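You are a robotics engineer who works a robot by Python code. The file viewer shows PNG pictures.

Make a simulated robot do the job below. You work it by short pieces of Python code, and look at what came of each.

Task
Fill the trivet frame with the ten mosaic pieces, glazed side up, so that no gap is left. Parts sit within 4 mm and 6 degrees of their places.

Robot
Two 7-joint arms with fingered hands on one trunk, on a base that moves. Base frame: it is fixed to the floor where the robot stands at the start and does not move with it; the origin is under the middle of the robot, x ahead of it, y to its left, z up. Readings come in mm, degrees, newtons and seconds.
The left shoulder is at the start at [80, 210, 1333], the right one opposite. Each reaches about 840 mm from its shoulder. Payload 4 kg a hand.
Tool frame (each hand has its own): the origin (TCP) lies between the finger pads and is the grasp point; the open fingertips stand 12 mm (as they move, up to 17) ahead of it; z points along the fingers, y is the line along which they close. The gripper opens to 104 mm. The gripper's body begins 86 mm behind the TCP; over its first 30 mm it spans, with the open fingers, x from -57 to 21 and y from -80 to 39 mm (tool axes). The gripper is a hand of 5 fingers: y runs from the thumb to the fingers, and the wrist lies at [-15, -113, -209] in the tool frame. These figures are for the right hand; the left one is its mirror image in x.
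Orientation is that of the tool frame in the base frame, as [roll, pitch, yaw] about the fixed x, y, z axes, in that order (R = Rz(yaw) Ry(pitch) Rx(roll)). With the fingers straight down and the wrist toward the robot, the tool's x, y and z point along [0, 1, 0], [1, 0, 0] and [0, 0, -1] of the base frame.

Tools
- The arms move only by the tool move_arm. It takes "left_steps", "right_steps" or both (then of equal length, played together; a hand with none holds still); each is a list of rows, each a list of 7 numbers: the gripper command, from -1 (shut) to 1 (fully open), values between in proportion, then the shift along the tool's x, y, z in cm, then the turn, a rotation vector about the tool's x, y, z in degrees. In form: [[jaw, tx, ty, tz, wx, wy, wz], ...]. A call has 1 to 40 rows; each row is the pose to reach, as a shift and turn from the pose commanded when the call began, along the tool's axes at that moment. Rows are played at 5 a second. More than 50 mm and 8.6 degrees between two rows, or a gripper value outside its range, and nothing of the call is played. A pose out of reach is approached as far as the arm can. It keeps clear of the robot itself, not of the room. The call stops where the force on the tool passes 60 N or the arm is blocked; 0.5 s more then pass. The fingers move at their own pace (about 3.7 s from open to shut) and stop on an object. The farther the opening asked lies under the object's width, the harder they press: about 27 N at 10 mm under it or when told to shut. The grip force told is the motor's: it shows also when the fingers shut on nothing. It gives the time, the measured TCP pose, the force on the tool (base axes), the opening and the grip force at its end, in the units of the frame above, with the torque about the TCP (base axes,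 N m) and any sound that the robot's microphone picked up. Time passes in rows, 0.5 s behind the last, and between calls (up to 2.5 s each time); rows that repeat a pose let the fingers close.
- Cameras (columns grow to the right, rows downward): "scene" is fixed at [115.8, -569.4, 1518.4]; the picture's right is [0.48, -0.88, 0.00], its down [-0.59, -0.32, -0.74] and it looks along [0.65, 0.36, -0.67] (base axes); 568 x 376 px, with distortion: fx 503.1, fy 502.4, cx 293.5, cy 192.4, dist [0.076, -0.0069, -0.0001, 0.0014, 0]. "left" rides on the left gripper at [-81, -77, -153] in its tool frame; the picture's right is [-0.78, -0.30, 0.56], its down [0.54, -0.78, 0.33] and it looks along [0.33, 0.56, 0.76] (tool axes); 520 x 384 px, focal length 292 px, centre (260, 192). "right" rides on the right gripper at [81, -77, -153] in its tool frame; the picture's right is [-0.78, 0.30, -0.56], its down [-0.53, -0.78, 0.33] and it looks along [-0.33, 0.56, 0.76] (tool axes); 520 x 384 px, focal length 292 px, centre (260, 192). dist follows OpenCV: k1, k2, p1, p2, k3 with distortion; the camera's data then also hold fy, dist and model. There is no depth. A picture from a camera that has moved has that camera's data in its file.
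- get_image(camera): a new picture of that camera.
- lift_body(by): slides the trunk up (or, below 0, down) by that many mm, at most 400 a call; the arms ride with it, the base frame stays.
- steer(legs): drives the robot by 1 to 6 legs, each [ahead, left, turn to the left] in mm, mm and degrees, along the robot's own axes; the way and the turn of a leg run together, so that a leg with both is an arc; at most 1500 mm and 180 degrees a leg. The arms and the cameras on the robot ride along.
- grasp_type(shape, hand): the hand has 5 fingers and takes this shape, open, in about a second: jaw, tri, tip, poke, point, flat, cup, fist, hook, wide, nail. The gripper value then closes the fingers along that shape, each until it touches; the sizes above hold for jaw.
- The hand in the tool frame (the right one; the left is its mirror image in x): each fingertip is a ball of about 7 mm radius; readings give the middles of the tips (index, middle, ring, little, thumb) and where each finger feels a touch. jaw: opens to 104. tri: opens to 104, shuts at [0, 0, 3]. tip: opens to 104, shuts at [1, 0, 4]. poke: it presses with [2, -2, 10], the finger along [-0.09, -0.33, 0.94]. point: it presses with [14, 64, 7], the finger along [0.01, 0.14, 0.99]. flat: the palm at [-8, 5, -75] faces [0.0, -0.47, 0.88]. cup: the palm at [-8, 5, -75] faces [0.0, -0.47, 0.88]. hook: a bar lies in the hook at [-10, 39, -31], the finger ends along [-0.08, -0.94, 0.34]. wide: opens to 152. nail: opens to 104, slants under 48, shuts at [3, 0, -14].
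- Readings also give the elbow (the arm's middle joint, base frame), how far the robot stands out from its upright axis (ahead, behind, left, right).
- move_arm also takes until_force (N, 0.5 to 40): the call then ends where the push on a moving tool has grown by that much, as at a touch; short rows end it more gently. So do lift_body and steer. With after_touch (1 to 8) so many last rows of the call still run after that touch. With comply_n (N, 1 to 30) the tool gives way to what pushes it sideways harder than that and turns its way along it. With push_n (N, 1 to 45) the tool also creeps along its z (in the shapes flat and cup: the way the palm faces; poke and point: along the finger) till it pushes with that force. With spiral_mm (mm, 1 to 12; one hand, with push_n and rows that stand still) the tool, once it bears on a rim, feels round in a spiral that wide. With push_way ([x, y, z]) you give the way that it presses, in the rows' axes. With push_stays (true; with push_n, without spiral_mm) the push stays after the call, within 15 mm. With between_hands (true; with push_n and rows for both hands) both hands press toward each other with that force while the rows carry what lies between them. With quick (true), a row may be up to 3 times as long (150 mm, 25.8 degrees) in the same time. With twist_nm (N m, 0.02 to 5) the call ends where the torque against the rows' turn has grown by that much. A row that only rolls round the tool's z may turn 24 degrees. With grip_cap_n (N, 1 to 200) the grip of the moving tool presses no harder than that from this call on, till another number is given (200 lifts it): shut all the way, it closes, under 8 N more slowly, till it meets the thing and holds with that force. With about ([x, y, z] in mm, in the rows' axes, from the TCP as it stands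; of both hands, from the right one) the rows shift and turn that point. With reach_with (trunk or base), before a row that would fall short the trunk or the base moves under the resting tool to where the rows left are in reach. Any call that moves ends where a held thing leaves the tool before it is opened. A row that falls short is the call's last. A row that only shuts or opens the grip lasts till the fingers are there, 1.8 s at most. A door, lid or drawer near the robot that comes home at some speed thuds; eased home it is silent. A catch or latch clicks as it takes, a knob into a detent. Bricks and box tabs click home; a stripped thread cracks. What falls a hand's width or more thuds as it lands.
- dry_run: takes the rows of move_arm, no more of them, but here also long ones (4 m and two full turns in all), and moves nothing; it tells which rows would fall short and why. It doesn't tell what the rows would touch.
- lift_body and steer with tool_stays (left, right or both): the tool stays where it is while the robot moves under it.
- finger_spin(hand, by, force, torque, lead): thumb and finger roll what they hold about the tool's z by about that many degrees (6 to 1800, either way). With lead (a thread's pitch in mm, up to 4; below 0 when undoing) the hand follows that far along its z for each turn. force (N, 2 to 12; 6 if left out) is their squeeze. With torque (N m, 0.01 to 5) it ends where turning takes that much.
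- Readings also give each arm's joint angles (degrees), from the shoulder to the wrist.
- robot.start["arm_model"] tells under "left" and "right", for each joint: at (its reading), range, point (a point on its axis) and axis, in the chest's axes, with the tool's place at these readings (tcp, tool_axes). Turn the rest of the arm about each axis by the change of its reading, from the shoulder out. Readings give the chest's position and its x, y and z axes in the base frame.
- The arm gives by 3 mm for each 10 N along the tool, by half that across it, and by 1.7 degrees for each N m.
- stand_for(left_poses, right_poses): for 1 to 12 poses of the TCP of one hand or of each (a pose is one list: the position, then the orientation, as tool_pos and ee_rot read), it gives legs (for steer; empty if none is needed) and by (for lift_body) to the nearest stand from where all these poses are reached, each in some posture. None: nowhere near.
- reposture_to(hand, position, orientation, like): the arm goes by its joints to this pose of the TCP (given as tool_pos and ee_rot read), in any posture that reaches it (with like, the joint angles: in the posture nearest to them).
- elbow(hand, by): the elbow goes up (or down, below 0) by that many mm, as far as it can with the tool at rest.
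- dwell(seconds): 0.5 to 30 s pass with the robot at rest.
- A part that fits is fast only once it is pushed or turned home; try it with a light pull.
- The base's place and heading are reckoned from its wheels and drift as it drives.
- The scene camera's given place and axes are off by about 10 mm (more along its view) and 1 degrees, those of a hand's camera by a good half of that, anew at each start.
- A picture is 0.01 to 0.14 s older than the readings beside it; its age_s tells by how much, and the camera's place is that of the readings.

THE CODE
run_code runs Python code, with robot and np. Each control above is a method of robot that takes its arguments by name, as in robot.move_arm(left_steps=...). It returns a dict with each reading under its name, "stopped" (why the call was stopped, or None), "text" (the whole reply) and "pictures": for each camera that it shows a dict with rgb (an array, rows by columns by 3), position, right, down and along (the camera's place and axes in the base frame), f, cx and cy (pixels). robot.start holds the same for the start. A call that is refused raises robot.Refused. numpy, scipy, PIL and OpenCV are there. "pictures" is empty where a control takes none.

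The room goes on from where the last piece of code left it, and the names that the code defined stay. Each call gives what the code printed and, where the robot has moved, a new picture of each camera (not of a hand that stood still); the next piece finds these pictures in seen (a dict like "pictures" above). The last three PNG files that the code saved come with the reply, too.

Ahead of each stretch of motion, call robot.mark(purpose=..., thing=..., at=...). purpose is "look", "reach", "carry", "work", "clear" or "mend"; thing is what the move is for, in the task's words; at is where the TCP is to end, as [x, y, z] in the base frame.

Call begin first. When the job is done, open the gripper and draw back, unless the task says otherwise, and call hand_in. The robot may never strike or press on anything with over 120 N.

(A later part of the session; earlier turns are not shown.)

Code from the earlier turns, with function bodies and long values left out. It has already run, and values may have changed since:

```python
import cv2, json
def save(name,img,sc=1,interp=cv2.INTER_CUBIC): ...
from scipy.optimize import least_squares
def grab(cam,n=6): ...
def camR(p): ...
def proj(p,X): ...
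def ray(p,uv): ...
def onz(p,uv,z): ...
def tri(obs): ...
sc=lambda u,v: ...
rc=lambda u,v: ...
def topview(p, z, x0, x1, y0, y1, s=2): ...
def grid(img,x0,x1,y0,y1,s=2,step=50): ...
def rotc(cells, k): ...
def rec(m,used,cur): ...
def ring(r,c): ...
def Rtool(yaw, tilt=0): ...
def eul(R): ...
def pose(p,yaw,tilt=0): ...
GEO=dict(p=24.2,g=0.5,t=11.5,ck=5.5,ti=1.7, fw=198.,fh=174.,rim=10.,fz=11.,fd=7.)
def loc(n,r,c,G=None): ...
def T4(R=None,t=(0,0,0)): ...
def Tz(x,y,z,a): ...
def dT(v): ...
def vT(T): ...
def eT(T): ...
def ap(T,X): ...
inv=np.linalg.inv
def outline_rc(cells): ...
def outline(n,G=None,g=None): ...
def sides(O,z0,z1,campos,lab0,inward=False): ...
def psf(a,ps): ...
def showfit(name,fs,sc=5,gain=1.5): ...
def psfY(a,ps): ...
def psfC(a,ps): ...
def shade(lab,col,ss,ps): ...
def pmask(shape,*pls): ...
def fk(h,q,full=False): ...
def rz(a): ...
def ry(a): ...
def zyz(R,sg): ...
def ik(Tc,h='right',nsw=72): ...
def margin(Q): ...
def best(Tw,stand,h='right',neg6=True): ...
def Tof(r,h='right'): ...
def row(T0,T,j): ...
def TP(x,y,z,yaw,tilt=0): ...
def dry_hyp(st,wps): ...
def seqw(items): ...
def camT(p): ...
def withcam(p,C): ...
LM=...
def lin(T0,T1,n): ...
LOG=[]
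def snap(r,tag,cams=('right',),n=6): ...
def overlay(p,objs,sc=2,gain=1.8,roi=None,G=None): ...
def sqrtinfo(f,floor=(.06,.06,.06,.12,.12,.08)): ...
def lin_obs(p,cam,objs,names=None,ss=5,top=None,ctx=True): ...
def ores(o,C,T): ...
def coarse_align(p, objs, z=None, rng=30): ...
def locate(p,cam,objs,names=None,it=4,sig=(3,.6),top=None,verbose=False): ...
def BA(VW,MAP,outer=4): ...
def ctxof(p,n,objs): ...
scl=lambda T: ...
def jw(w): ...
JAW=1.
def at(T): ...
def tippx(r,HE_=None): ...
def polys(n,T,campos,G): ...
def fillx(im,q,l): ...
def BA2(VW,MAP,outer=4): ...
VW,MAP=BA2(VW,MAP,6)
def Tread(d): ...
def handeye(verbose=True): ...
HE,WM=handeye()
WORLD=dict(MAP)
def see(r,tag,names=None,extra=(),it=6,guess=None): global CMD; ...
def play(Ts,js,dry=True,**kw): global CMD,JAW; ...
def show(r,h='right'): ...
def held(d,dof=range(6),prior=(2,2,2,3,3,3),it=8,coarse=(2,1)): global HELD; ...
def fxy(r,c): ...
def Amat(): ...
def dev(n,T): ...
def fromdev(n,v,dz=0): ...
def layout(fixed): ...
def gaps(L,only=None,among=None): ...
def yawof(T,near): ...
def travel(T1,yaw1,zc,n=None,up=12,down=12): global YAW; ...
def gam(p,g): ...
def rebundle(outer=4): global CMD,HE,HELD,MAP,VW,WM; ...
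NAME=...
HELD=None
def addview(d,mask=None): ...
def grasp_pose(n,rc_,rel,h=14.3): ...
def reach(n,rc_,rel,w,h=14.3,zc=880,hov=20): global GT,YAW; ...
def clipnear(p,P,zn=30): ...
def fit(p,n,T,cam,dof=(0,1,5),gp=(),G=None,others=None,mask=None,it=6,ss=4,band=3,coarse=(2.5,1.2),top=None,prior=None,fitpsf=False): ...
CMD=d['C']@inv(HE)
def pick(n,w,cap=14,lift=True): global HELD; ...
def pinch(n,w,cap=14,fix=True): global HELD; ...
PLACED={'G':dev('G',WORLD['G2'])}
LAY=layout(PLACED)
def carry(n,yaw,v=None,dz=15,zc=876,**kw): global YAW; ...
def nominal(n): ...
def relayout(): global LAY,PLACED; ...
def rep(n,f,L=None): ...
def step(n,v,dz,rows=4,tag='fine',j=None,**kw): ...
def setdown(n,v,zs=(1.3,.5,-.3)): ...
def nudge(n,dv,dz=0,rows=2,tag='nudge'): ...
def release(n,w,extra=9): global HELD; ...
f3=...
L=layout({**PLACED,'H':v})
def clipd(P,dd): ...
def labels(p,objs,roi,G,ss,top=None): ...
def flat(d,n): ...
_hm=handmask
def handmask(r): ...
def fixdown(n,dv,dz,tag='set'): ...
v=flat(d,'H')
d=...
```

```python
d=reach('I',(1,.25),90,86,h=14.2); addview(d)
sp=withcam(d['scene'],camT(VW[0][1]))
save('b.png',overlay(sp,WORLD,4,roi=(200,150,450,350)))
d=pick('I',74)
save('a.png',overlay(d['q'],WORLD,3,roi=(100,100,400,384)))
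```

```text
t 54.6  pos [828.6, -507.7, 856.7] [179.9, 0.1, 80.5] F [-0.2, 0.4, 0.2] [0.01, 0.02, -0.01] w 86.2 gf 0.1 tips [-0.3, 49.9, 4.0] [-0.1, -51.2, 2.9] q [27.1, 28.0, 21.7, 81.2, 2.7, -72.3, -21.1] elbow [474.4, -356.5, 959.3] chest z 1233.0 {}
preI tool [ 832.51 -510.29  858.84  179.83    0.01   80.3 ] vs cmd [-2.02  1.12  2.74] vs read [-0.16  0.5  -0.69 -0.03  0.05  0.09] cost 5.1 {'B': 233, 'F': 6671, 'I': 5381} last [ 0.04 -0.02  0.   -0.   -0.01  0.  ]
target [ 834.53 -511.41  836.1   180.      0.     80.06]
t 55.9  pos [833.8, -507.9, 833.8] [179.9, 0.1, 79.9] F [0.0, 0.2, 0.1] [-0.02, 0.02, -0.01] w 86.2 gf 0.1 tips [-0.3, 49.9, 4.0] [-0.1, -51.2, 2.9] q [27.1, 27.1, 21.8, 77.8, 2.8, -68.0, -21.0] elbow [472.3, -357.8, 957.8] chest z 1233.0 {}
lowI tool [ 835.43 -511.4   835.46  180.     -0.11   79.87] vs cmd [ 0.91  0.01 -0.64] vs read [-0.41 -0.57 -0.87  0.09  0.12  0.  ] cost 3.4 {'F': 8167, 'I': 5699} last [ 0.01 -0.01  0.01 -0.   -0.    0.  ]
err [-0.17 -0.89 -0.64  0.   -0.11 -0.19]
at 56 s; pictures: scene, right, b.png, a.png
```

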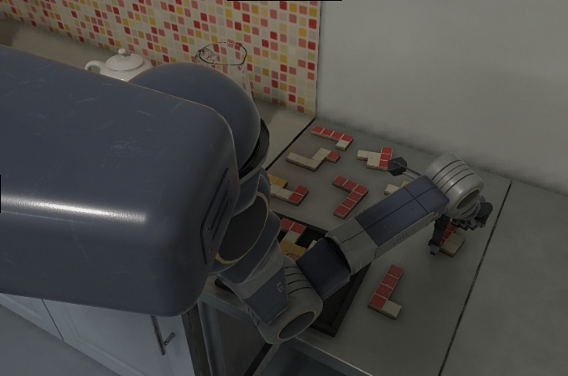

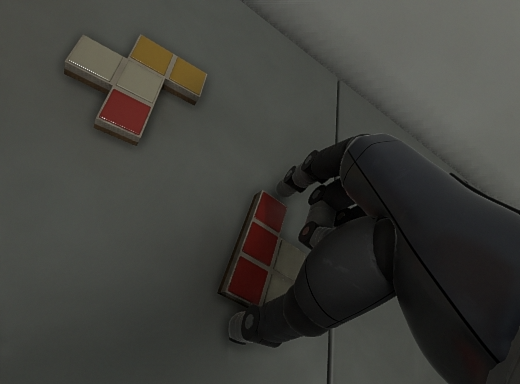

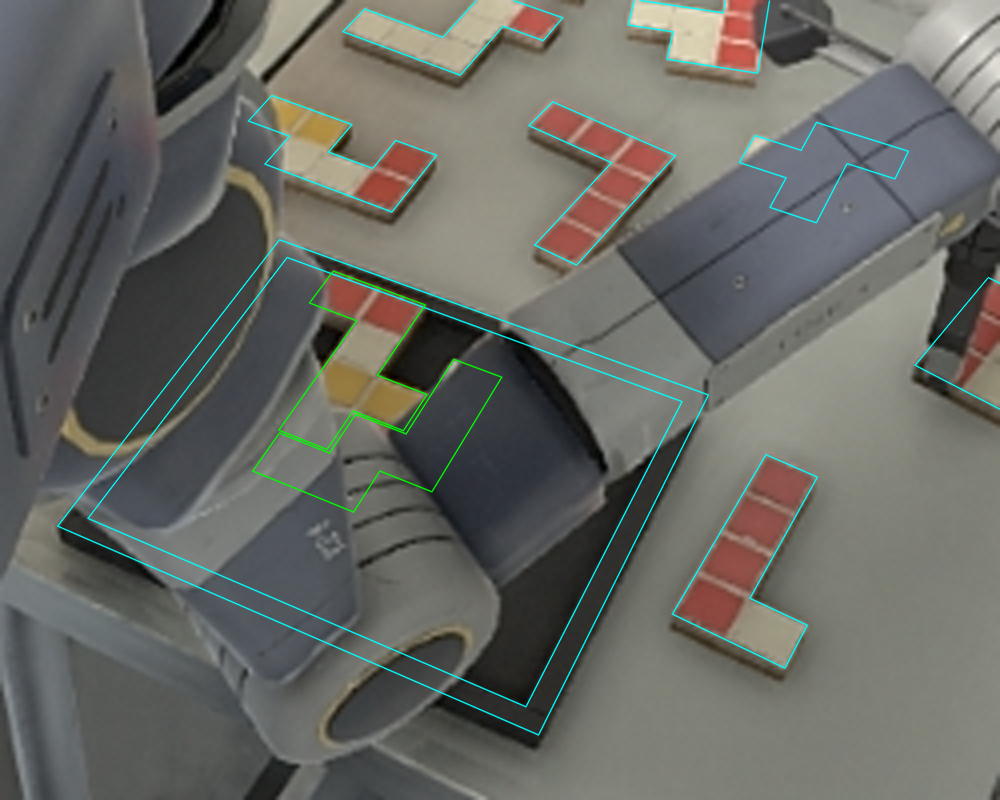

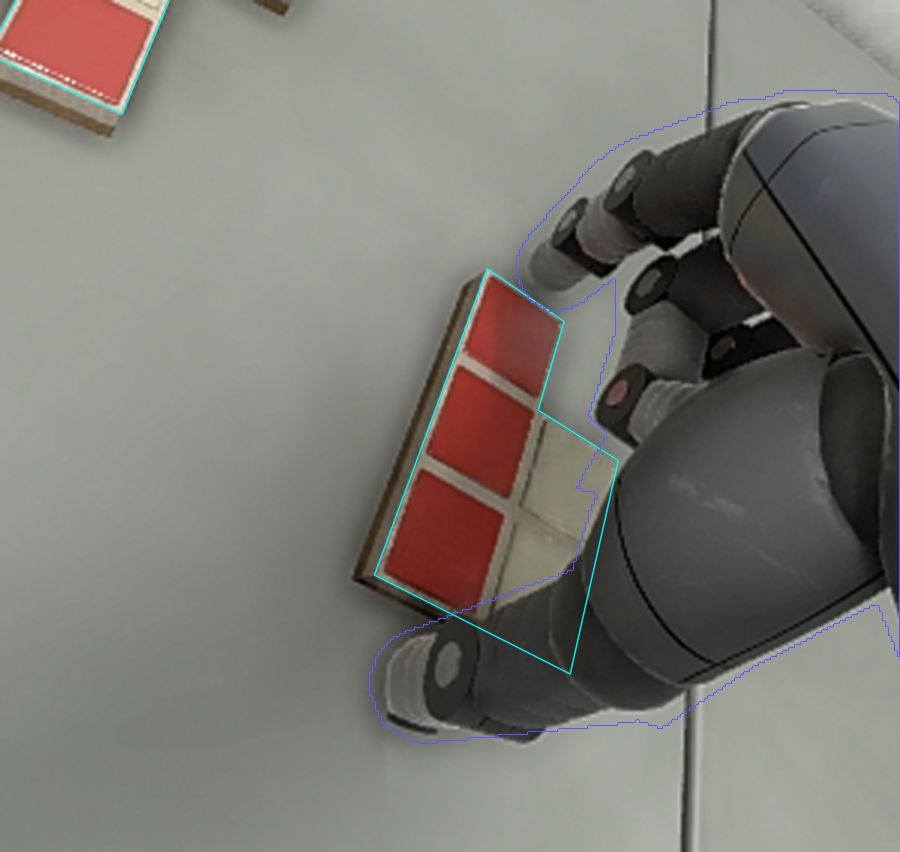

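```python
def pinch(n,w,cap=8,fix=None):
    global HELD
    if fix is None: r=play([CMD],[jw(w-10)],grip_cap_n=cap)
    else: r=play([fix,fix],[JAW,jw(w-10)],grip_cap_n=cap)
    Tp=WORLD.pop(n); HELD=(n,inv(CMD)@Tp)
    d=see(r,'grip'+n,it=8,guess=CMD); f=held(d); print('moved',eT(f['T'])-eT(Tp)); return d
def lift(n,zs=(4,12,24,34,40)):
    robot.mark(purpose='carry',thing=NAME[n],at=at(fromdev(n,LAY[n])@inv(HELD[1])))
    r=play([T4(t=(0,0,z))@CMD for z in zs],JAW); d=see(r,'lift'+n,it=8); held(d); return d
addview(d); d=pinch('I',74); f0=d['f']
if d['r']['right_grip_force']>4:
    d=lift('I'); showfit('a.png',[f0,d['f']],3,2)
```

```text
t 57.4  pos [833.8, -507.8, 833.8] [179.9, 0.1, 79.9] F [-0.2, 0.4, -0.1] [0.03, 0.01, 0.01] w 72.2 gf 7.9 tips [0.1, 41.6, 3.6] [-0.2, -43.6, 3.2] q [27.1, 27.1, 21.8, 77.8, 2.8, -68.0, -21.0] elbow [472.3, -357.8, 957.8] chest z 1233.0 {'left_mean force': [0.06, -0.05, 0.05], 'right_mean force': [0.08, 0.02, -0.12], 'right_touch': [[-0.2, 35.8, 4.7], None, None, None, [0.3, -38.5, 3.4]]}
gripI tool [ 835.42 -511.48  835.99 -179.85    0.05   79.92] vs cmd [-0.01 -0.08  0.53] vs read [-0.56 -0.52 -1.38  0.24 -0.02 -0.04] cost 0.5 {'F': 8172} last [ 0.01 -0.02 -0.02 -0.01 -0.   -0.  ]
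held I world [ 828.72 -514.34  833.69    0.49    0.54   -9.67] in tool [-6.09 -3.98 -2.32  0.54  0.4   0.42] sd [0.06 0.06 0.12 0.1  0.11 0.06] rms 3.5 last 0.008
moved [-0.24 -0.1   0.92  0.49  0.54  0.28]
t 58.8  pos [831.0, -507.4, 875.3] [179.8, 0.1, 79.9] F [-0.1, -0.6, -0.4] [-0.02, 0.02, 0.04] w 72.0 gf 8.0 tips [0.1, 41.6, 3.6] [-0.2, -43.6, 3.2] q [27.1, 29.7, 21.3, 82.4, 1.6, -74.9, -20.0] elbow [481.6, -356.5, 961.2] chest z 1233.0 {'right_touch': [[-0.2, 35.5, 4.2], None, None, None, [-0.5, -38.4, 2.3]]}
liftI tool [ 835.08 -510.62  875.94  179.98    0.06   79.86] vs cmd [-0.34  0.86 -0.05] vs read [ 0.71 -0.12 -0.21  0.22  0.06 -0.04] cost 6.7 {'B': 1473, 'F': 6129} last [ 0.02 -0.01  0.   -0.   -0.   -0.  ]
held I world [ 828.4  -513.62  873.16    1.22    0.11   -9.76] in tool [-6.05 -4.13 -2.79  1.29  0.14  0.38] sd [0.06 0.06 0.12 0.12 0.11 0.06] rms 3.6 last 0.006
at 59 s; pictures: scene, right, a.png
```

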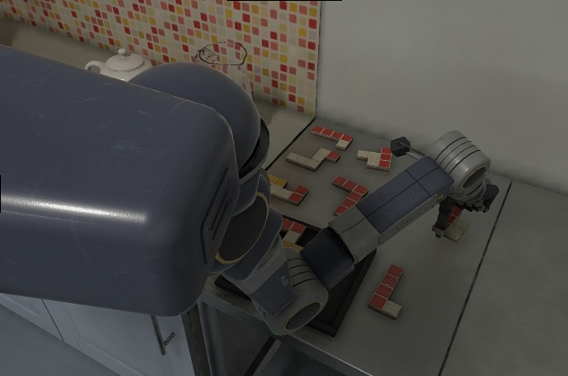

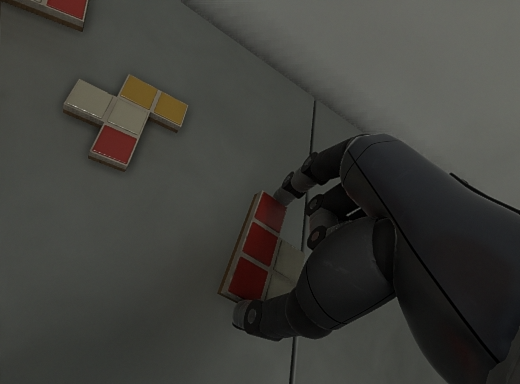

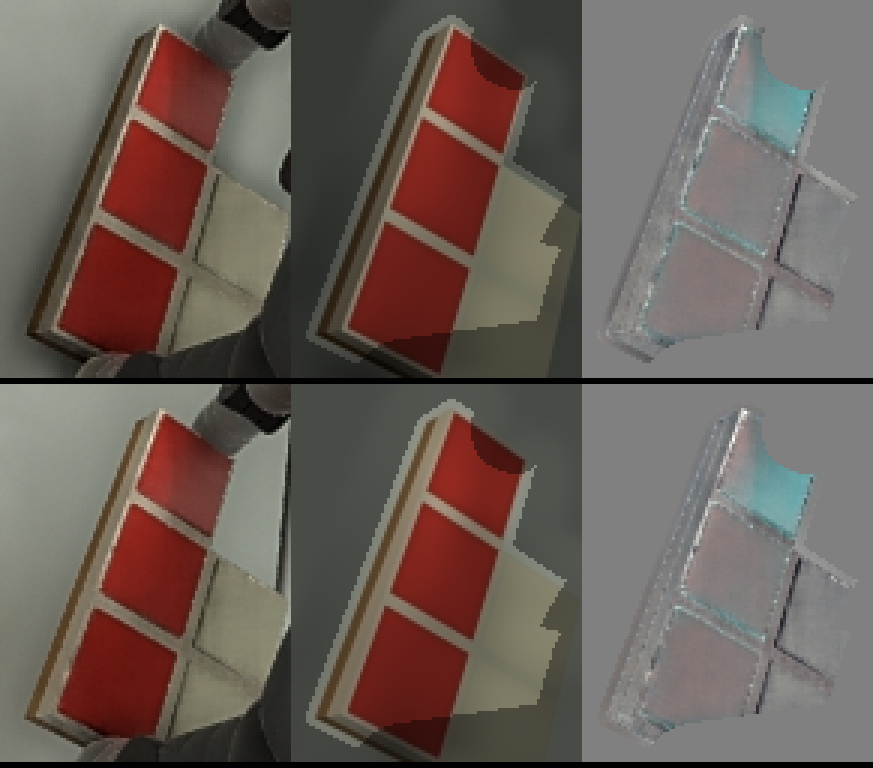

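```python
print(LAY['I']); d=carry('I',92,LAY['I'],dz=16)
save('b.png',np.clip(d['left']['rgb'][30:200,250:430]*2.2/255,0,1)**.8*255,6)
```

```text
[-0.08  0.82 -0.07]
t 61.9  pos [674.0, -219.2, 859.0] [179.7, 1.4, 92.1] F [-0.1, 0.0, 0.3] [-0.06, 0.03, 0.02] w 71.2 gf 8.3 tips [0.1, 41.6, 3.6] [1.0, -44.6, 3.3] q [-7.2, -2.2, -2.0, 114.9, -16.8, -79.1, 23.8] elbow [321.4, -360.2, 935.6] chest z 1232.9 {'right_touch': [[-0.1, 36.1, 3.7], None, None, None, [0.8, -38.1, 2.7]]}
overI tool [ 678.   -224.5   859.31  179.72    1.3    92.05] vs cmd [ 0.46 -2.72 -1.36] vs read [-1.6   0.76  0.53  0.02  0.06 -0.04] cost 17.9 {'A': 1175, 'B': 1270, 'C': 2260, 'D': 4033, 'E': 455, 'J': 169, 'frame': 5393, 'G2': 3310, 'H2': 1642} last [ 0.02  0.05  0.01  0.01 -0.   -0.01]
held I world [ 671.91 -228.64  857.1     0.27    0.04    1.68] in tool [-6.25 -3.86 -2.27  1.57  0.32 -0.37] sd [0.06 0.06 0.12 0.09 0.1  0.05] rms 3.3 last 0.032
dev [ 0.09 -1.66 -0.65] bottom [ 0.09 -1.61 -0.65] target [-0.08  0.82 -0.07] height 15.14 (corners 15.00..15.27) {'I+xrim': 1.16, 'I+yrim': 2.74, 'I+xH': 1.24, 'I-yH': -1.81}
at 62 s; pictures: scene, right, a.png, b.png
```

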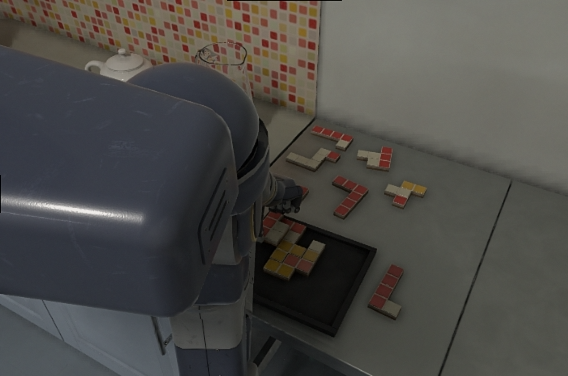

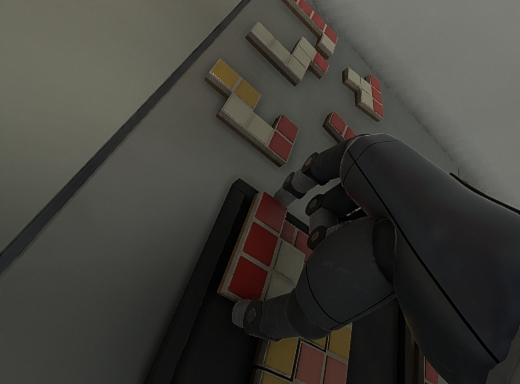

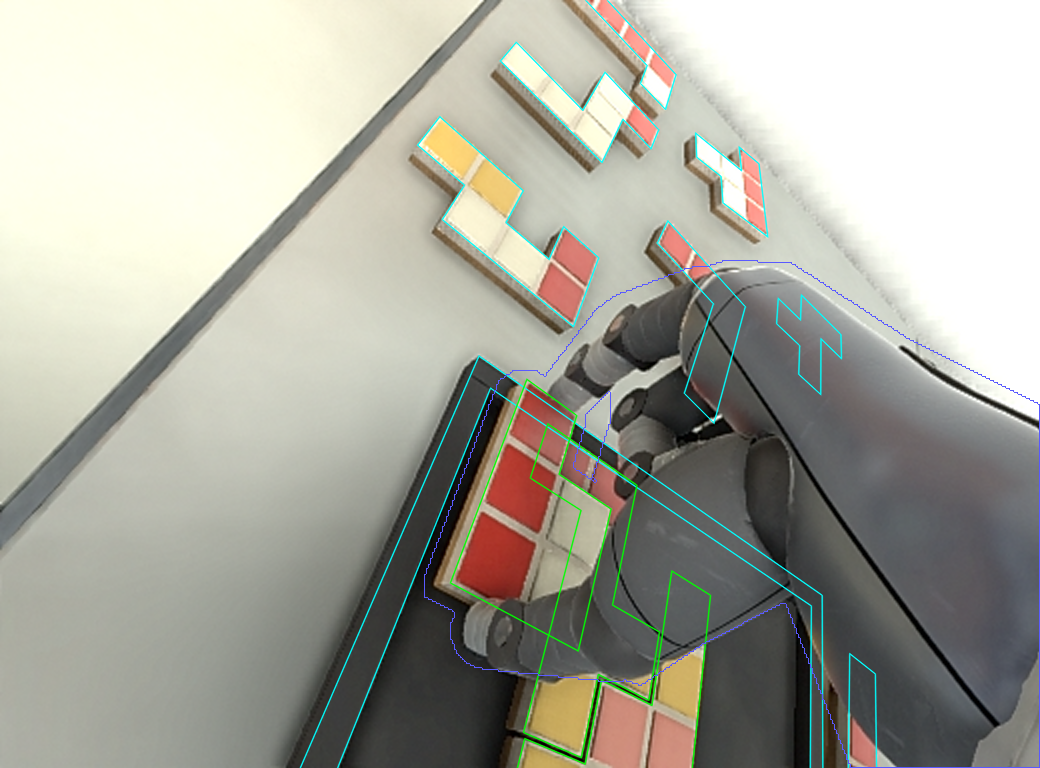

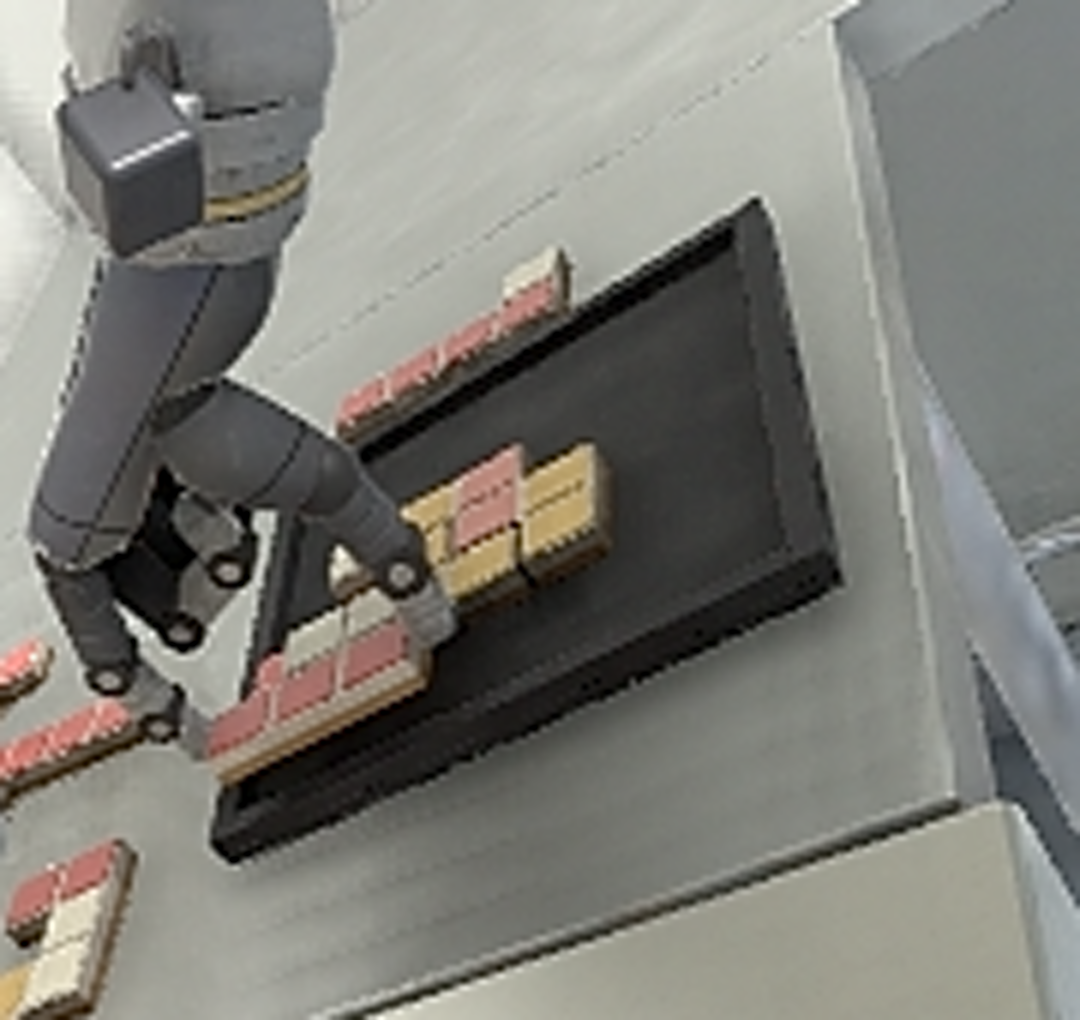

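```python
def armmask(p,d):
    r=d['r']; T=d['C']@inv(HE); m=np.zeros(p['rgb'].shape[:2],np.uint8); a,b=np.array(r['right_fingertips'])[[0,4]]
    sh=np.array(r['chest position'])+np.array([77,-209,0])@np.array(r['chest axes']); el=np.array(r['right_elbow']); t=lambda v:ap(T,v); wr=t([-15,-113,-209])
    ki=np.array([5,40+.5*a[1],-48]); kt=np.array([3,-18+.7*b[1],-35])
    caps=[(sh,95,el,68),(el,62,wr,58),(wr,58,t([-15,-55,-130]),52),(t([-15,-55,-130]),48,t([-17,15,-85]),47),(t(a),11,t(ki),15),(t(ki),15,t([8,35,-90]),17),(t(b),12,t(kt),16),(t(kt),16,t([5,-45,-90]),25),(t([81,-77,-160]),30,t([20,-90,-175]),16),(t([-25,5,-55]),30,t([-25,30,-60]),30)]
    u=np.linspace(0,2*np.pi,24); c=np.c_[np.cos(u),np.sin(u)]
    for A,ra,B_,rb in caps:
        pts=[proj(p,X)+c*rr*p['f']/max(50,(X-p['position'])@p['along']) for X,rr in ((A,ra),(B_,rb)) if (X-p['position'])@p['along']>60]
        if pts: cv2.fillConvexPoly(m,cv2.convexHull(np.clip(np.vstack(pts),-3000,3000).astype(np.int32)),1)
    return m>0
SM=pmask((376,568),[(0,35),(130,70),(200,58),(262,100),(272,160),(240,200),(215,290),(185,322),(0,315)])
def sidecam(d,cam,relocate=True):
    p=withcam(d[cam],camT(VW[0 if cam=='scene' else 4][1])); p['mask']=armmask(p,d)|(SM if cam=='scene' else LM); p['mask0']=p['mask']
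    if HELD:
        lab=labels(p,{HELD[0]:d['C']@inv(HE)@HELD[1]},(0,0,*p['rgb'].shape[1::-1]),GEO,1); p['mask']=p['mask']|(cv2.dilate((lab>0).astype(np.uint8),np.ones((5,5),np.uint8))>0)
    if cam=='left' and relocate: p=locate(p,cam,WORLD,it=6,sig=(.5,.1))
    return p
def joint(d,cams=('left','scene')):
    n=HELD[0]; T=d['f']['T']; ps=[('right',{**d['q'],'mask':d['right']['mask']})]
    for c in cams: p=sidecam(d,c); d[c+'q']=p; ps.append((c,{**p,'mask':p['mask0']}))
    for k in range(5):
        ob=[(camT(p),lin_obs(p,c,{**WORLD,n:T},[n],top=n).get(n)) for c,p in ps]; ob=[o for o in ob if o[1] is not None and o[1][3]>150]
        s=least_squares(lambda v:np.concatenate([ores(o,C,T@dT(v)) for C,o in ob]),np.zeros(6)); T=T@dT(s.x*1.2)
    print('joint',len(ob),round(s.cost,1),end=' '); rep(n,{'T':T}); return T
Tj=joint(d)
for c in ('left','scene'):
    for n in ('G2','H2'):
        f=fit(d[c+'q'],n,WORLD[n],c,coarse=(),it=10,ss=6,others=WORLD)
        if f: print(c,n,dev(n[0],f['T']),f['vis'])
f=fit(d['q'],'H2',WORLD['H2'],'right',coarse=(),it=10,others=WORLD); print(dev('H',f['T']),PLACED)
save('a.png',overlay(d['leftq'],{**WORLD,'Ih':Tj},6,roi=(250,30,430,200))); save('b.png',overlay(d['sceneq'],{**WORLD,'Ih':Tj},4,roi=(200,150,450,350)))
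```

```text
joint 2 9.2 dev [-0.07 -1.55 -0.73] bottom [-0.11 -1.53 -0.73] target [-0.08  0.82 -0.07] height 15.56 (corners 15.38..15.73) {'I+xrim': 1.33, 'I+yrim': 2.62, 'I+xH': 1.45, 'I-yH': -1.79}
left G2 [-0.07 -1.11  0.52] 515.0
left H2 [ 0.78 -0.06  0.16] 147.0
scene G2 [-0.3   0.33  0.18] 666.0
scene H2 [ 0.13  1.07 -0.72] 321.0
[ 0.08  1.04 -0.28] {'G': array([-0.22,  0.27, -0.01]), 'H': array([ 0.09,  0.98, -0.33])}
at 62 s; pictures: a.png, b.png
```

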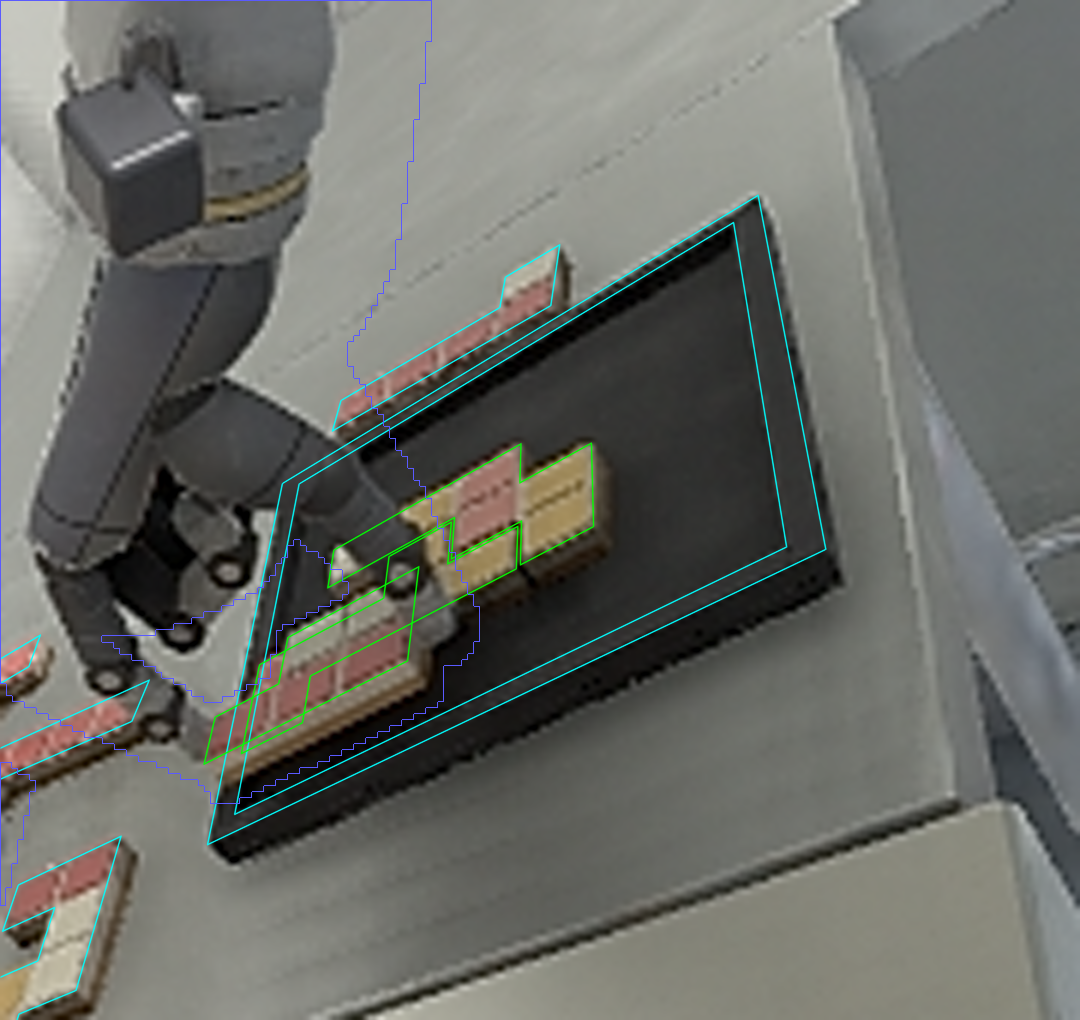

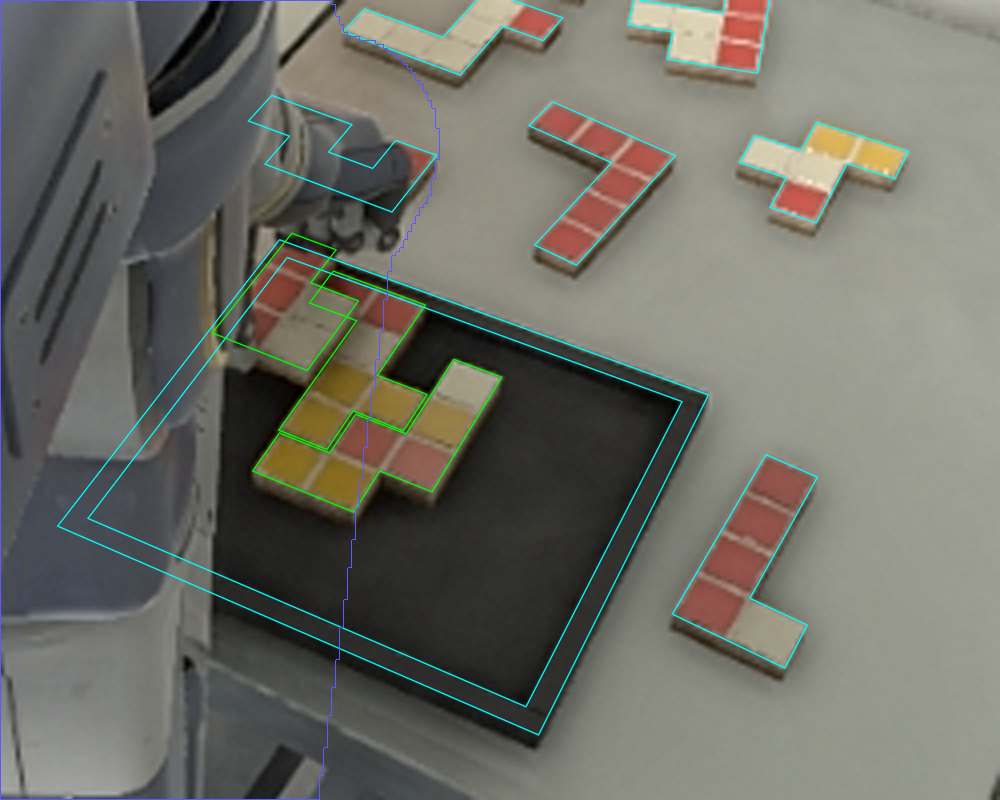

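```python
addview(d)
def path(n,wps,tag='fine',**kw):
    Ts=[]; T=CMD
    for v,dz,k in wps: T1=fromdev(n,np.array(v,float),dz)@inv(HELD[1]); Ts+=lin(T,T1,k); T=T1
    r=play(Ts,JAW,**kw); d=see(r,tag+n+str(len(LOG)),it=10,guess=None if r['stopped'] else CMD,extra=('left','scene')); f=held(d,coarse=(1.2,)); d['v']=rep(n,f); return d
d=path('I',[((-.4,1.7,0),13.5,3),((-.4,1.5,0),8.7,3)]); Tj=joint(d,('left',))
```

```text
t 63.3  pos [672.2, -215.5, 852.1] [179.8, 1.5, 92.6] F [-0.1, -0.2, -0.3] [0.03, 0.0, 0.0] w 71.2 gf 8.3 tips [0.1, 41.6, 3.6] [1.0, -44.6, 3.3] q [-7.5, -2.5, -2.4, 113.9, -17.0, -78.0, 24.3] elbow [319.8, -363.9, 932.4] chest z 1232.9 {'right_touch': [[-0.1, 35.2, 4.4], None, None, None, [-0.2, -38.2, 2.7]]}
fineI32 tool [ 677.37 -220.38  853.51  179.83    1.4    92.57] vs cmd [0.05 0.9  0.66] vs read [-1.74  1.55  0.2   0.02  0.02 -0.05] cost 20.1 {'A': 1166, 'B': 1264, 'C': 2262, 'D': 4030, 'E': 407, 'frame': 4533, 'G2': 3364, 'H2': 1909} last [ 0.05 -0.03 -0.04 -0.   -0.01  0.01]
held I world [ 671.3  -224.55  851.38    0.09    0.14    2.22] in tool [-6.26 -3.84 -2.2   1.49  0.32 -0.35] sd [0.07 0.06 0.12 0.09 0.1  0.05] rms 3.4 last 0.004
dev [-0.35  2.45 -0.11] bottom [-0.38  2.47 -0.11] target [-0.08  0.82 -0.07] height 9.43 (corners 9.32..9.54) {'I+xrim': 1.83, 'I+yrim': -1.03, 'I+xH': 1.59, 'I-yH': 2.39}
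joint 2 3.8 dev [-0.45  2.5  -0.13] bottom [-0.5   2.52 -0.13] target [-0.08  0.82 -0.07] height 9.60 (corners 9.41..9.79) {'I+xrim': 1.95, 'I+yrim': -1.09, 'I+xH': 1.72, 'I-yH': 2.45}
at 63 s; pictures: scene, right
```

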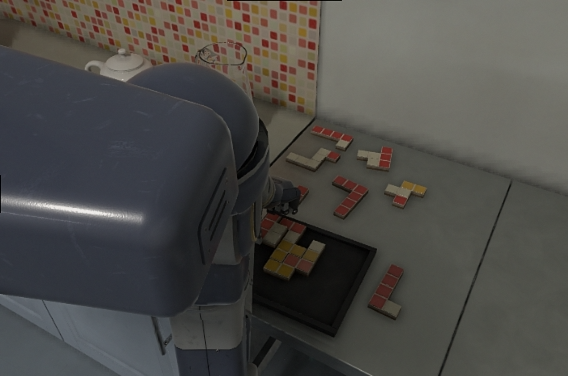

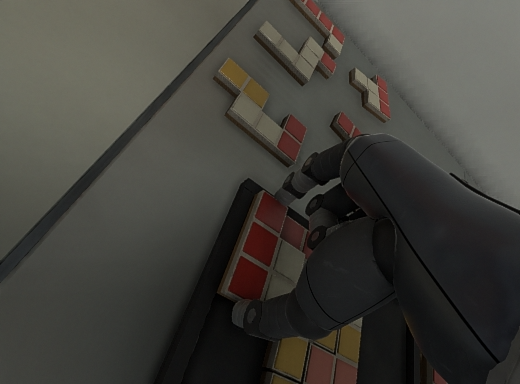

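```python
def refit(d,names=None,upd=.25,pr=1.):
    for k in (names or [k for k in WORLD if len(k)==2]):
        f=fit(d['q'],k,WORLD[k],'right',coarse=(1.2,),it=6,others=WORLD,prior=(pr,)*6)
        if f and f['vis']>800:
            v=dev(k[0],f['T']); print(' ',k,v,'change',v-PLACED[k[0]],'sd',f['sd'],int(f['vis']))
            if upd is not None and f['vis']>1500 and np.abs(v-PLACED[k[0]]).max()>upd: WORLD[k]=f['T']; print('   updated')
    relayout()
d=path('I',[((0,.1,0),8.3,4)]); refit(d)
```

```text
t 65.0  pos [674.5, -219.0, 850.2] [179.8, 1.5, 92.6] F [0.3, 0.5, -0.2] [-0.01, 0.05, -0.04] w 70.9 gf 8.6 tips [0.1, 41.6, 3.6] [-2.3, -43.9, 3.3] q [-7.1, -2.9, -1.9, 113.9, -16.6, -77.3, 23.6] elbow [318.6, -363.5, 935.7] chest z 1232.9 {'right_touch': [[-0.2, 35.3, 4.3], None, None, None, [0.6, -38.6, 2.5]]}
fineI33 tool [ 678.25 -224.04  851.66  179.7     1.35   92.54] vs cmd [ 0.45 -1.34 -0.74] vs read [-1.83  1.05 -0.18 -0.01  0.07 -0.06] cost 26.2 {'A': 1122, 'B': 1280, 'C': 2288, 'D': 4147, 'E': 467, 'frame': 5135, 'G2': 3405, 'H2': 1917} last [ 0.04  0.04  0.01  0.01 -0.   -0.  ]
held I world [ 672.34 -228.64  849.52   -1.77    0.17    3.18] in tool [-6.12 -4.28 -2.2  -0.41  0.45  0.64] sd [0.06 0.06 0.12 0.09 0.09 0.05] rms 3.2 last 0.008
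dev [ 0.53 -1.68  0.84] bottom [ 0.5  -2.01  0.84] target [-0.08  0.82 -0.07] height 7.57 (corners 6.77..8.49) {'I+xrim': 0.96, 'I+yrim': 2.88, 'I+xH': 0.26, 'I-yH': -2.63}
  G2 [-0.18  0.25  0.26] change [ 0.04 -0.02  0.27] sd [0.03 0.02 0.05] 3388
   updated
  H2 [ 0.1  -0.58  0.26] change [ 0.01 -1.56  0.59] sd [0.04 0.02 0.05] 1962
   updated
at 65 s; pictures: scene, right
```

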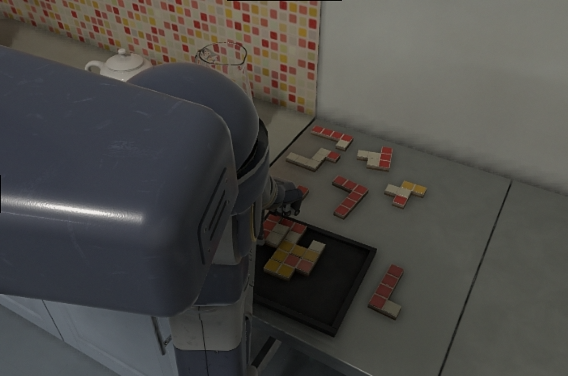

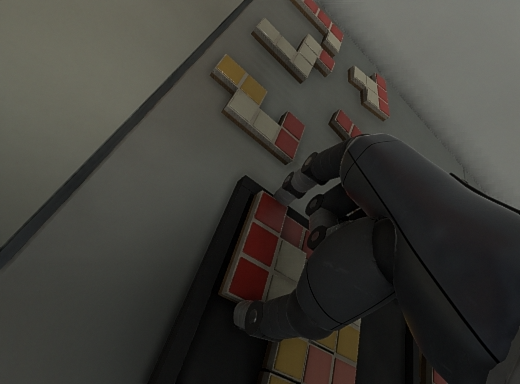

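```python
def again(tag='again',extra=()):
    d=see(LOG[-1]['r'],tag+str(len(LOG)),it=10,guess=CMD,extra=extra)
    if HELD: f=held(d,coarse=(1.2,)); d['v']=rep(HELD[0],f)
    return d
for d in LOG[-3:]: print(d['tag'],d['right']['std'],d['right']['position'],d['r']['clock'])
d=again(extra=('left','scene')); print(d['right']['position'],d['right']['std']); refit(d); Tj=joint(d)
for n in ('G2','H2'):
    f=fit(d['sceneq'],n,WORLD[n],'scene',coarse=(),it=10,ss=6,others=WORLD)
    if f: print(n,dev(n[0],f['T']),f['vis'])
save('a.png',overlay(d['q'],{**WORLD,'Ih':d['f']['T']},4,gain=2.5,roi=(140,160,420,384)))
```

```text
overI 2.5128078 [ 593.1 -138.4 1008.4] 61.9
fineI32 3.5015004 [ 591.5 -134.5 1002.9] 63.3
fineI33 2.034244 [ 591.9 -138.  1000.2] 65.0
again34 tool [ 678.25 -224.06  851.68  179.71    1.35   92.54] vs cmd [-0.   -0.02  0.03] vs read [-1.85  1.05 -0.2  -0.    0.06 -0.06] cost 22.7 {'A': 1122, 'B': 1283, 'C': 2288, 'D': 4144, 'E': 467, 'frame': 5222, 'G2': 3388, 'H2': 1958} last [ 0.03  0.   -0.01  0.   -0.   -0.01]
held I world [ 672.34 -228.65  849.56   -1.76    0.17    3.19] in tool [-6.13 -4.27 -2.19 -0.4   0.45  0.65] sd [0.06 0.06 0.12 0.09 0.09 0.05] rms 3.2 last 0.009
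dev [ 0.52 -1.69  0.85] bottom [ 0.49 -2.02  0.85] target [-0.16  0.1   0.02] height 7.60 (corners 6.80..8.53) {'I+xrim': 0.97, 'I+yrim': 2.89, 'I+xH': 0.14, 'I-yH': -0.79}
[ 591.9 -138.  1000.2] 2.0059516
  G2 [-0.16  0.11  0.29] change [ 0.01 -0.14  0.04] sd [0.02 0.02 0.03] 3385
  H2 [ 0.12 -0.63  0.27] change [ 0.02 -0.05  0.  ] sd [0.05 0.02 0.05] 1956
joint 2 8.2 dev [ 0.31 -1.55  0.75] bottom [ 0.23 -1.87  0.75] target [-0.16  0.1   0.02] height 8.06 (corners 7.11..9.08) {'I+xrim': 1.24, 'I+yrim': 2.81, 'I+xH': 0.45, 'I-yH': -0.58}
G2 [-0.28  0.11  0.16] 666.0
H2 [ 0.12 -0.49  0.13] 366.0
at 65 s; pictures: a.png
```

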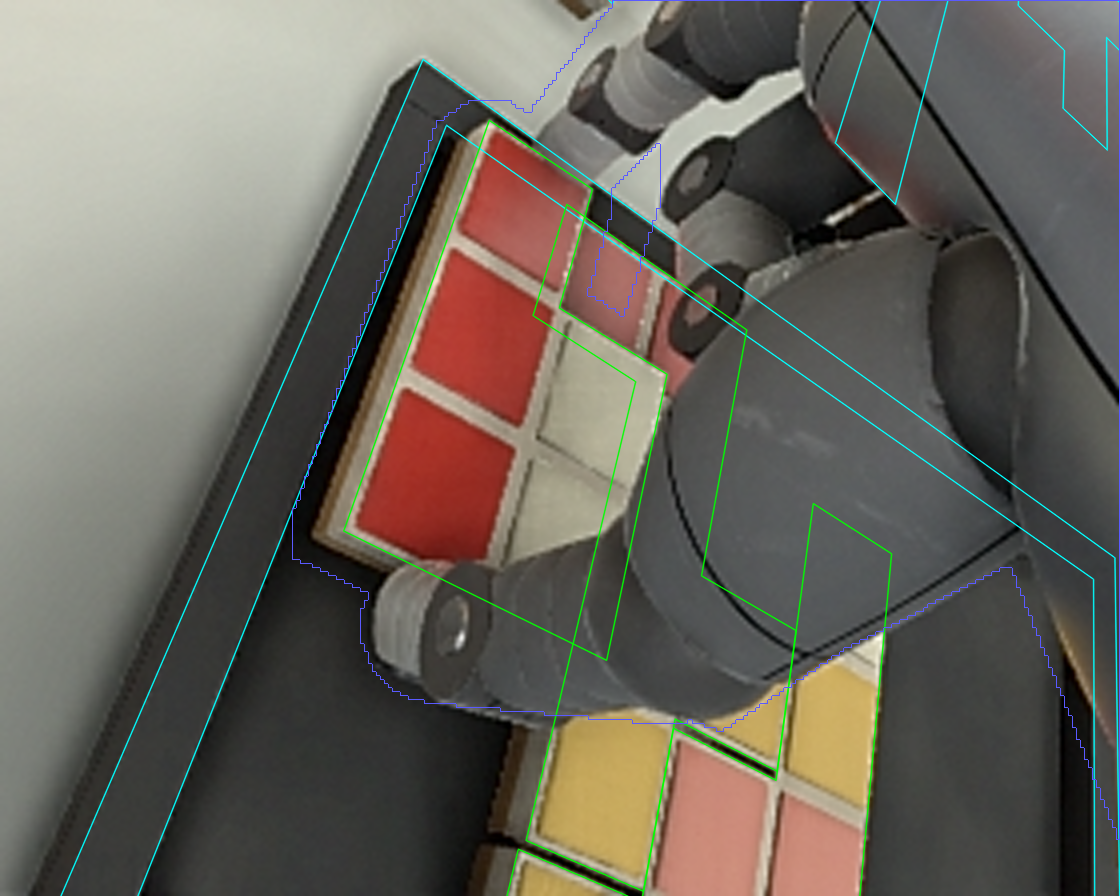

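```python
def settle(maxn=40):
    ims=[];ps=[]
    for i in range(maxn):
        p=robot.get_image(camera='right')['pictures']['right']; g=cv2.GaussianBlur(p['rgb'].astype(np.float32).mean(2),(0,0),1.5); ims.append(g/g.mean()); ps.append(p['position'])
        if i>=3 and np.percentile(np.abs(ims[-1]-ims[-4]),99.7)<SETTH: break
    dd=[round(float(np.percentile(np.abs(a-ims[-1]),99.7)),3) for a in ims[:-1]]
    print('settle',len(ims),dd[::max(1,len(dd)//6)],ps[-1]-ps[0])
SETTH=.05
settle()
def snap(r,tag,cams=('right',),n=5):
    settle()
    d=dict(tag=tag,r={k:v for k,v in r.items() if k!='pictures'},T=Tof(r),cmd=globals().get('CMD'))
    for c in cams: d[c]=grab(c,n if c!='scene' else 2)
    LOG.append(d); return d
d=path('I',[((.1,.3,0),7.9,4)]); refit(d)
```

```text
settle 4 [0.022, 0.018, 0.023] [0. 0. 0.]
t 66.1  pos [673.8, -217.7, 850.3] [179.6, 0.1, 92.1] F [-0.9, 0.2, -1.2] [0.03, -0.01, -0.03] w 70.4 gf 8.7 tips [0.1, 41.6, 3.6] [-0.1, -43.7, 2.4] q [-6.9, -3.4, -1.8, 114.2, -15.7, -76.5, 24.5] elbow [314.5, -361.7, 935.4] chest z 1232.9 {'right_touch': [[0.1, 36.0, 3.7], None, None, None, [-0.1, -37.9, 3.1]]}
settle 4 [0.018, 0.012, 0.02] [0. 0. 0.]
fineI35 tool [ 677.54 -222.22  851.67  179.53   -0.02   92.05] vs cmd [-0.28  0.03 -0.46] vs read [-1.85  0.42 -0.25 -0.04  0.08  0.04] cost 21.2 {'A': 1139, 'B': 1293, 'C': 2278, 'D': 4100, 'E': 476, 'frame': 4536, 'G2': 3524, 'H2': 1996} last [-0.02 -0.05 -0.03 -0.01  0.01 -0.01]
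held I world [ 671.65 -226.51  849.47    1.32    0.01    2.5 ] in tool [-6.06 -4.08 -2.14  1.31  0.48  0.45] sd [0.06 0.06 0.12 0.09 0.09 0.05] rms 3.4 last 0.007
dev [-0.08  0.48  0.17] bottom [-0.08  0.73  0.17] target [-0.16  0.1   0.02] height 7.52 (corners 6.90..8.03) {'I+xrim': 1.58, 'I+yrim': 0.65, 'I+xH': 1.0, 'I-yH': 2.22}
  G2 [-0.18  0.06  0.37] change [-0.   -0.19  0.12] sd [0.02 0.02 0.03] 3504
  H2 [ 0.08 -0.73  0.3 ] change [-0.02 -0.15  0.04] sd [0.05 0.02 0.05] 2001
at 66 s; pictures: scene
```

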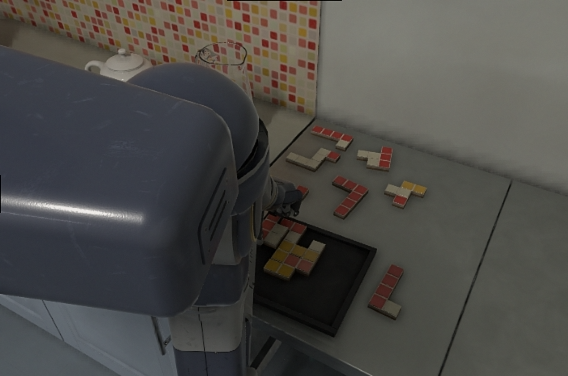

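```python
SETTH=.035
d=path('I',[((.2,.55,0),5.5,4)])
```

```text
t 67.1  pos [673.9, -216.2, 850.2] [179.3, 0.8, 91.7] F [-0.5, 0.9, 0.3] [0.01, 0.01, 0.01] w 70.4 gf 7.7 tips [0.1, 41.6, 3.6] [-0.1, -43.7, 2.4] q [-7.4, -3.3, -2.2, 113.7, -17.2, -76.5, 25.4] elbow [313.6, -361.8, 935.0] chest z 1232.9 {'right_touch': [[-0.3, 35.5, 3.8], None, None, None, [0.4, -37.8, 2.6]]}
settle 4 [0.012, 0.016, 0.016] [0. 0. 0.]
fineI36 tool [ 678.25 -221.72  850.32  179.3     0.83   91.68] vs cmd [0.42 0.38 0.76] vs read [-2.34  1.14  0.43  0.01 -0.05 -0.04] cost 26.6 {'A': 1116, 'B': 1281, 'C': 2293, 'D': 4147, 'E': 485, 'frame': 4444, 'G2': 3416, 'H2': 2076} last [-0.03  0.    0.01  0.    0.    0.01]
held I world [ 672.31 -225.99  848.2     0.38   -0.16    2.12] in tool [-6.08 -4.06 -2.1   1.22  0.53  0.44] sd [0.06 0.06 0.12 0.09 0.09 0.05] rms 3.4 last 0.045
dev [ 0.61  0.98 -0.22] bottom [ 0.64  1.05 -0.22] target [-0.16  0.1   0.02] height 6.25 (corners 5.98..6.51) {'I+xrim': 0.78, 'I+yrim': 0.33, 'I+xH': 0.3, 'I-yH': 2.26}
at 67 s; pictures: scene
```

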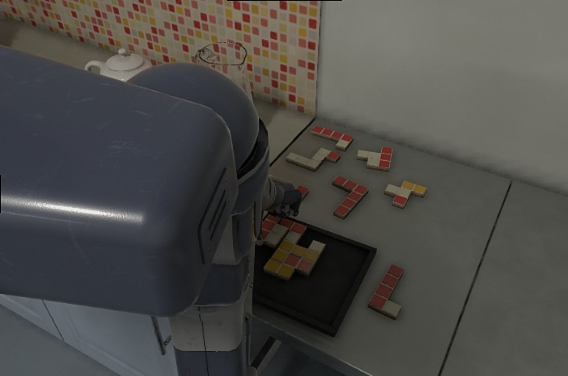

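```python
d=nudge('I',(-.1,-.1,0),-1.3)
def release(n,w,extra=9):
    global HELD
    robot.mark(purpose='clear',thing=NAME[n],at=at(T4(t=(0,0,30))@CMD))
    v0=dev(n,CMD@HELD[1]); r=play([CMD],[jw(w+extra)]); HELD=(n,inv(CMD)@fromdev(n,v0)); d=see(r,'rel'+n+str(len(LOG)),it=10,guess=CMD,extra=('left','scene')); f=held(d,coarse=(3,2,1)); rep(n,f)
    v=flat(d,n); save('a.png',overlay(d['q'],{**WORLD,n+'h':fromdev(n,v)},3,gain=2.5,roi=(60,80,420,384)))
    WORLD[n+'2']=MAP[n+'2']=fromdev(n,v); HELD=None; relayout(); return d
if (inv(fromdev('I',d['v']))@d['f']['T'])[2,3]<5.8: d=release('I',74)
```

```text
t 68.0  pos [673.7, -216.0, 847.4] [179.3, 0.9, 91.7] F [-0.6, -0.3, -1.0] [0.0, 0.01, 0.01] w 70.3 gf 7.8 tips [0.1, 41.6, 3.6] [-0.1, -43.7, 2.4] q [-7.5, -3.5, -2.4, 113.4, -17.4, -76.2, 25.8] elbow [315.3, -363.5, 935.8] chest z 1232.9 {'right_touch': [[0.7, 36.5, 3.8], None, None, None, [-0.2, -38.4, 3.6]]}
settle 4 [0.015, 0.025, 0.011] [0. 0. 0.]
nudgeI37 tool [ 677.96 -221.21  848.38  179.26    0.81   91.67] vs cmd [-0.19  0.62 -0.64] vs read [-1.92  0.7  -0.08 -0.03  0.04 -0.07] cost 23.7 {'A': 1101, 'B': 1281, 'C': 2298, 'D': 4145, 'E': 492, 'frame': 4178, 'G2': 3470, 'H2': 2142} last [-0.04 -0.01  0.01 -0.    0.01  0.  ]
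held I world [ 672.24 -225.72  846.27    0.24   -0.19    2.36] in tool [-5.88 -4.32 -2.1   1.07  0.55  0.69] sd [0.08 0.07 0.14 0.1  0.1  0.05] rms 3.4 last 0.01
dev [0.55 1.24 0.03] bottom [0.58 1.29 0.03] target [-0.16  0.1   0.02] height 4.32 (corners 4.10..4.55) {'I+xrim': 0.92, 'I+yrim': 0.19, 'I+xH': 0.35, 'I-yH': 2.68}
t 69.3  pos [673.6, -215.6, 847.5] [179.3, 0.8, 91.7] F [0.5, -0.2, 0.1] [-0.02, 0.0, -0.03] w 82.9 gf 0.0 tips [0.2, 48.7, 4.2] [-0.9, -50.3, 3.5] q [-7.5, -3.5, -2.4, 113.4, -17.4, -76.2, 25.8] elbow [315.4, -363.3, 935.1] chest z 1232.9 {'left_mean force': [-0.09, -0.13, 0.03], 'right_mean force': [0.13, -0.16, -0.1]}
settle 4 [0.015, 0.012, 0.022] [0. 0. 0.]
relI38 tool [ 677.87 -220.82  848.47  179.27    0.81   91.67] vs cmd [-0.09  0.39  0.09] vs read [-1.93  0.72 -0.04 -0.03 -0.01 -0.07] cost 24.4 {'A': 1107, 'B': 1282, 'C': 2296, 'D': 4126, 'E': 486, 'frame': 3904, 'G2': 3465, 'H2': 2175} last [-0.03 -0.03 -0.   -0.    0.    0.  ]
held I world [ 671.98 -227.07  841.72   -0.03    0.12    2.11] in tool [-6.16 -5.98 -6.76  0.78  0.85  0.44] sd [0.07 0.07 0.13 0.09 0.09 0.05] rms 3.5 last 0.004
dev [ 0.23 -0.1  -0.22] bottom [ 0.21 -0.1  -0.22] target [-0.16  0.1   0.02] height -0.24 (corners -0.34..-0.15) {'I+xrim': 1.21, 'I+yrim': 1.48, 'I+xH': 0.73, 'I-yH': 1.1}
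flat 3.62 dev [ 0.1   0.03 -0.17] bottom [ 0.1   0.03 -0.17] target [-0.16  0.1   0.02] height 0.00 (corners 0.00..0.00) {'I+xrim': 1.33, 'I+yrim': 1.37, 'I+xH': 0.84, 'I-yH': 1.27}
at 69 s; pictures: scene, right, a.png
```

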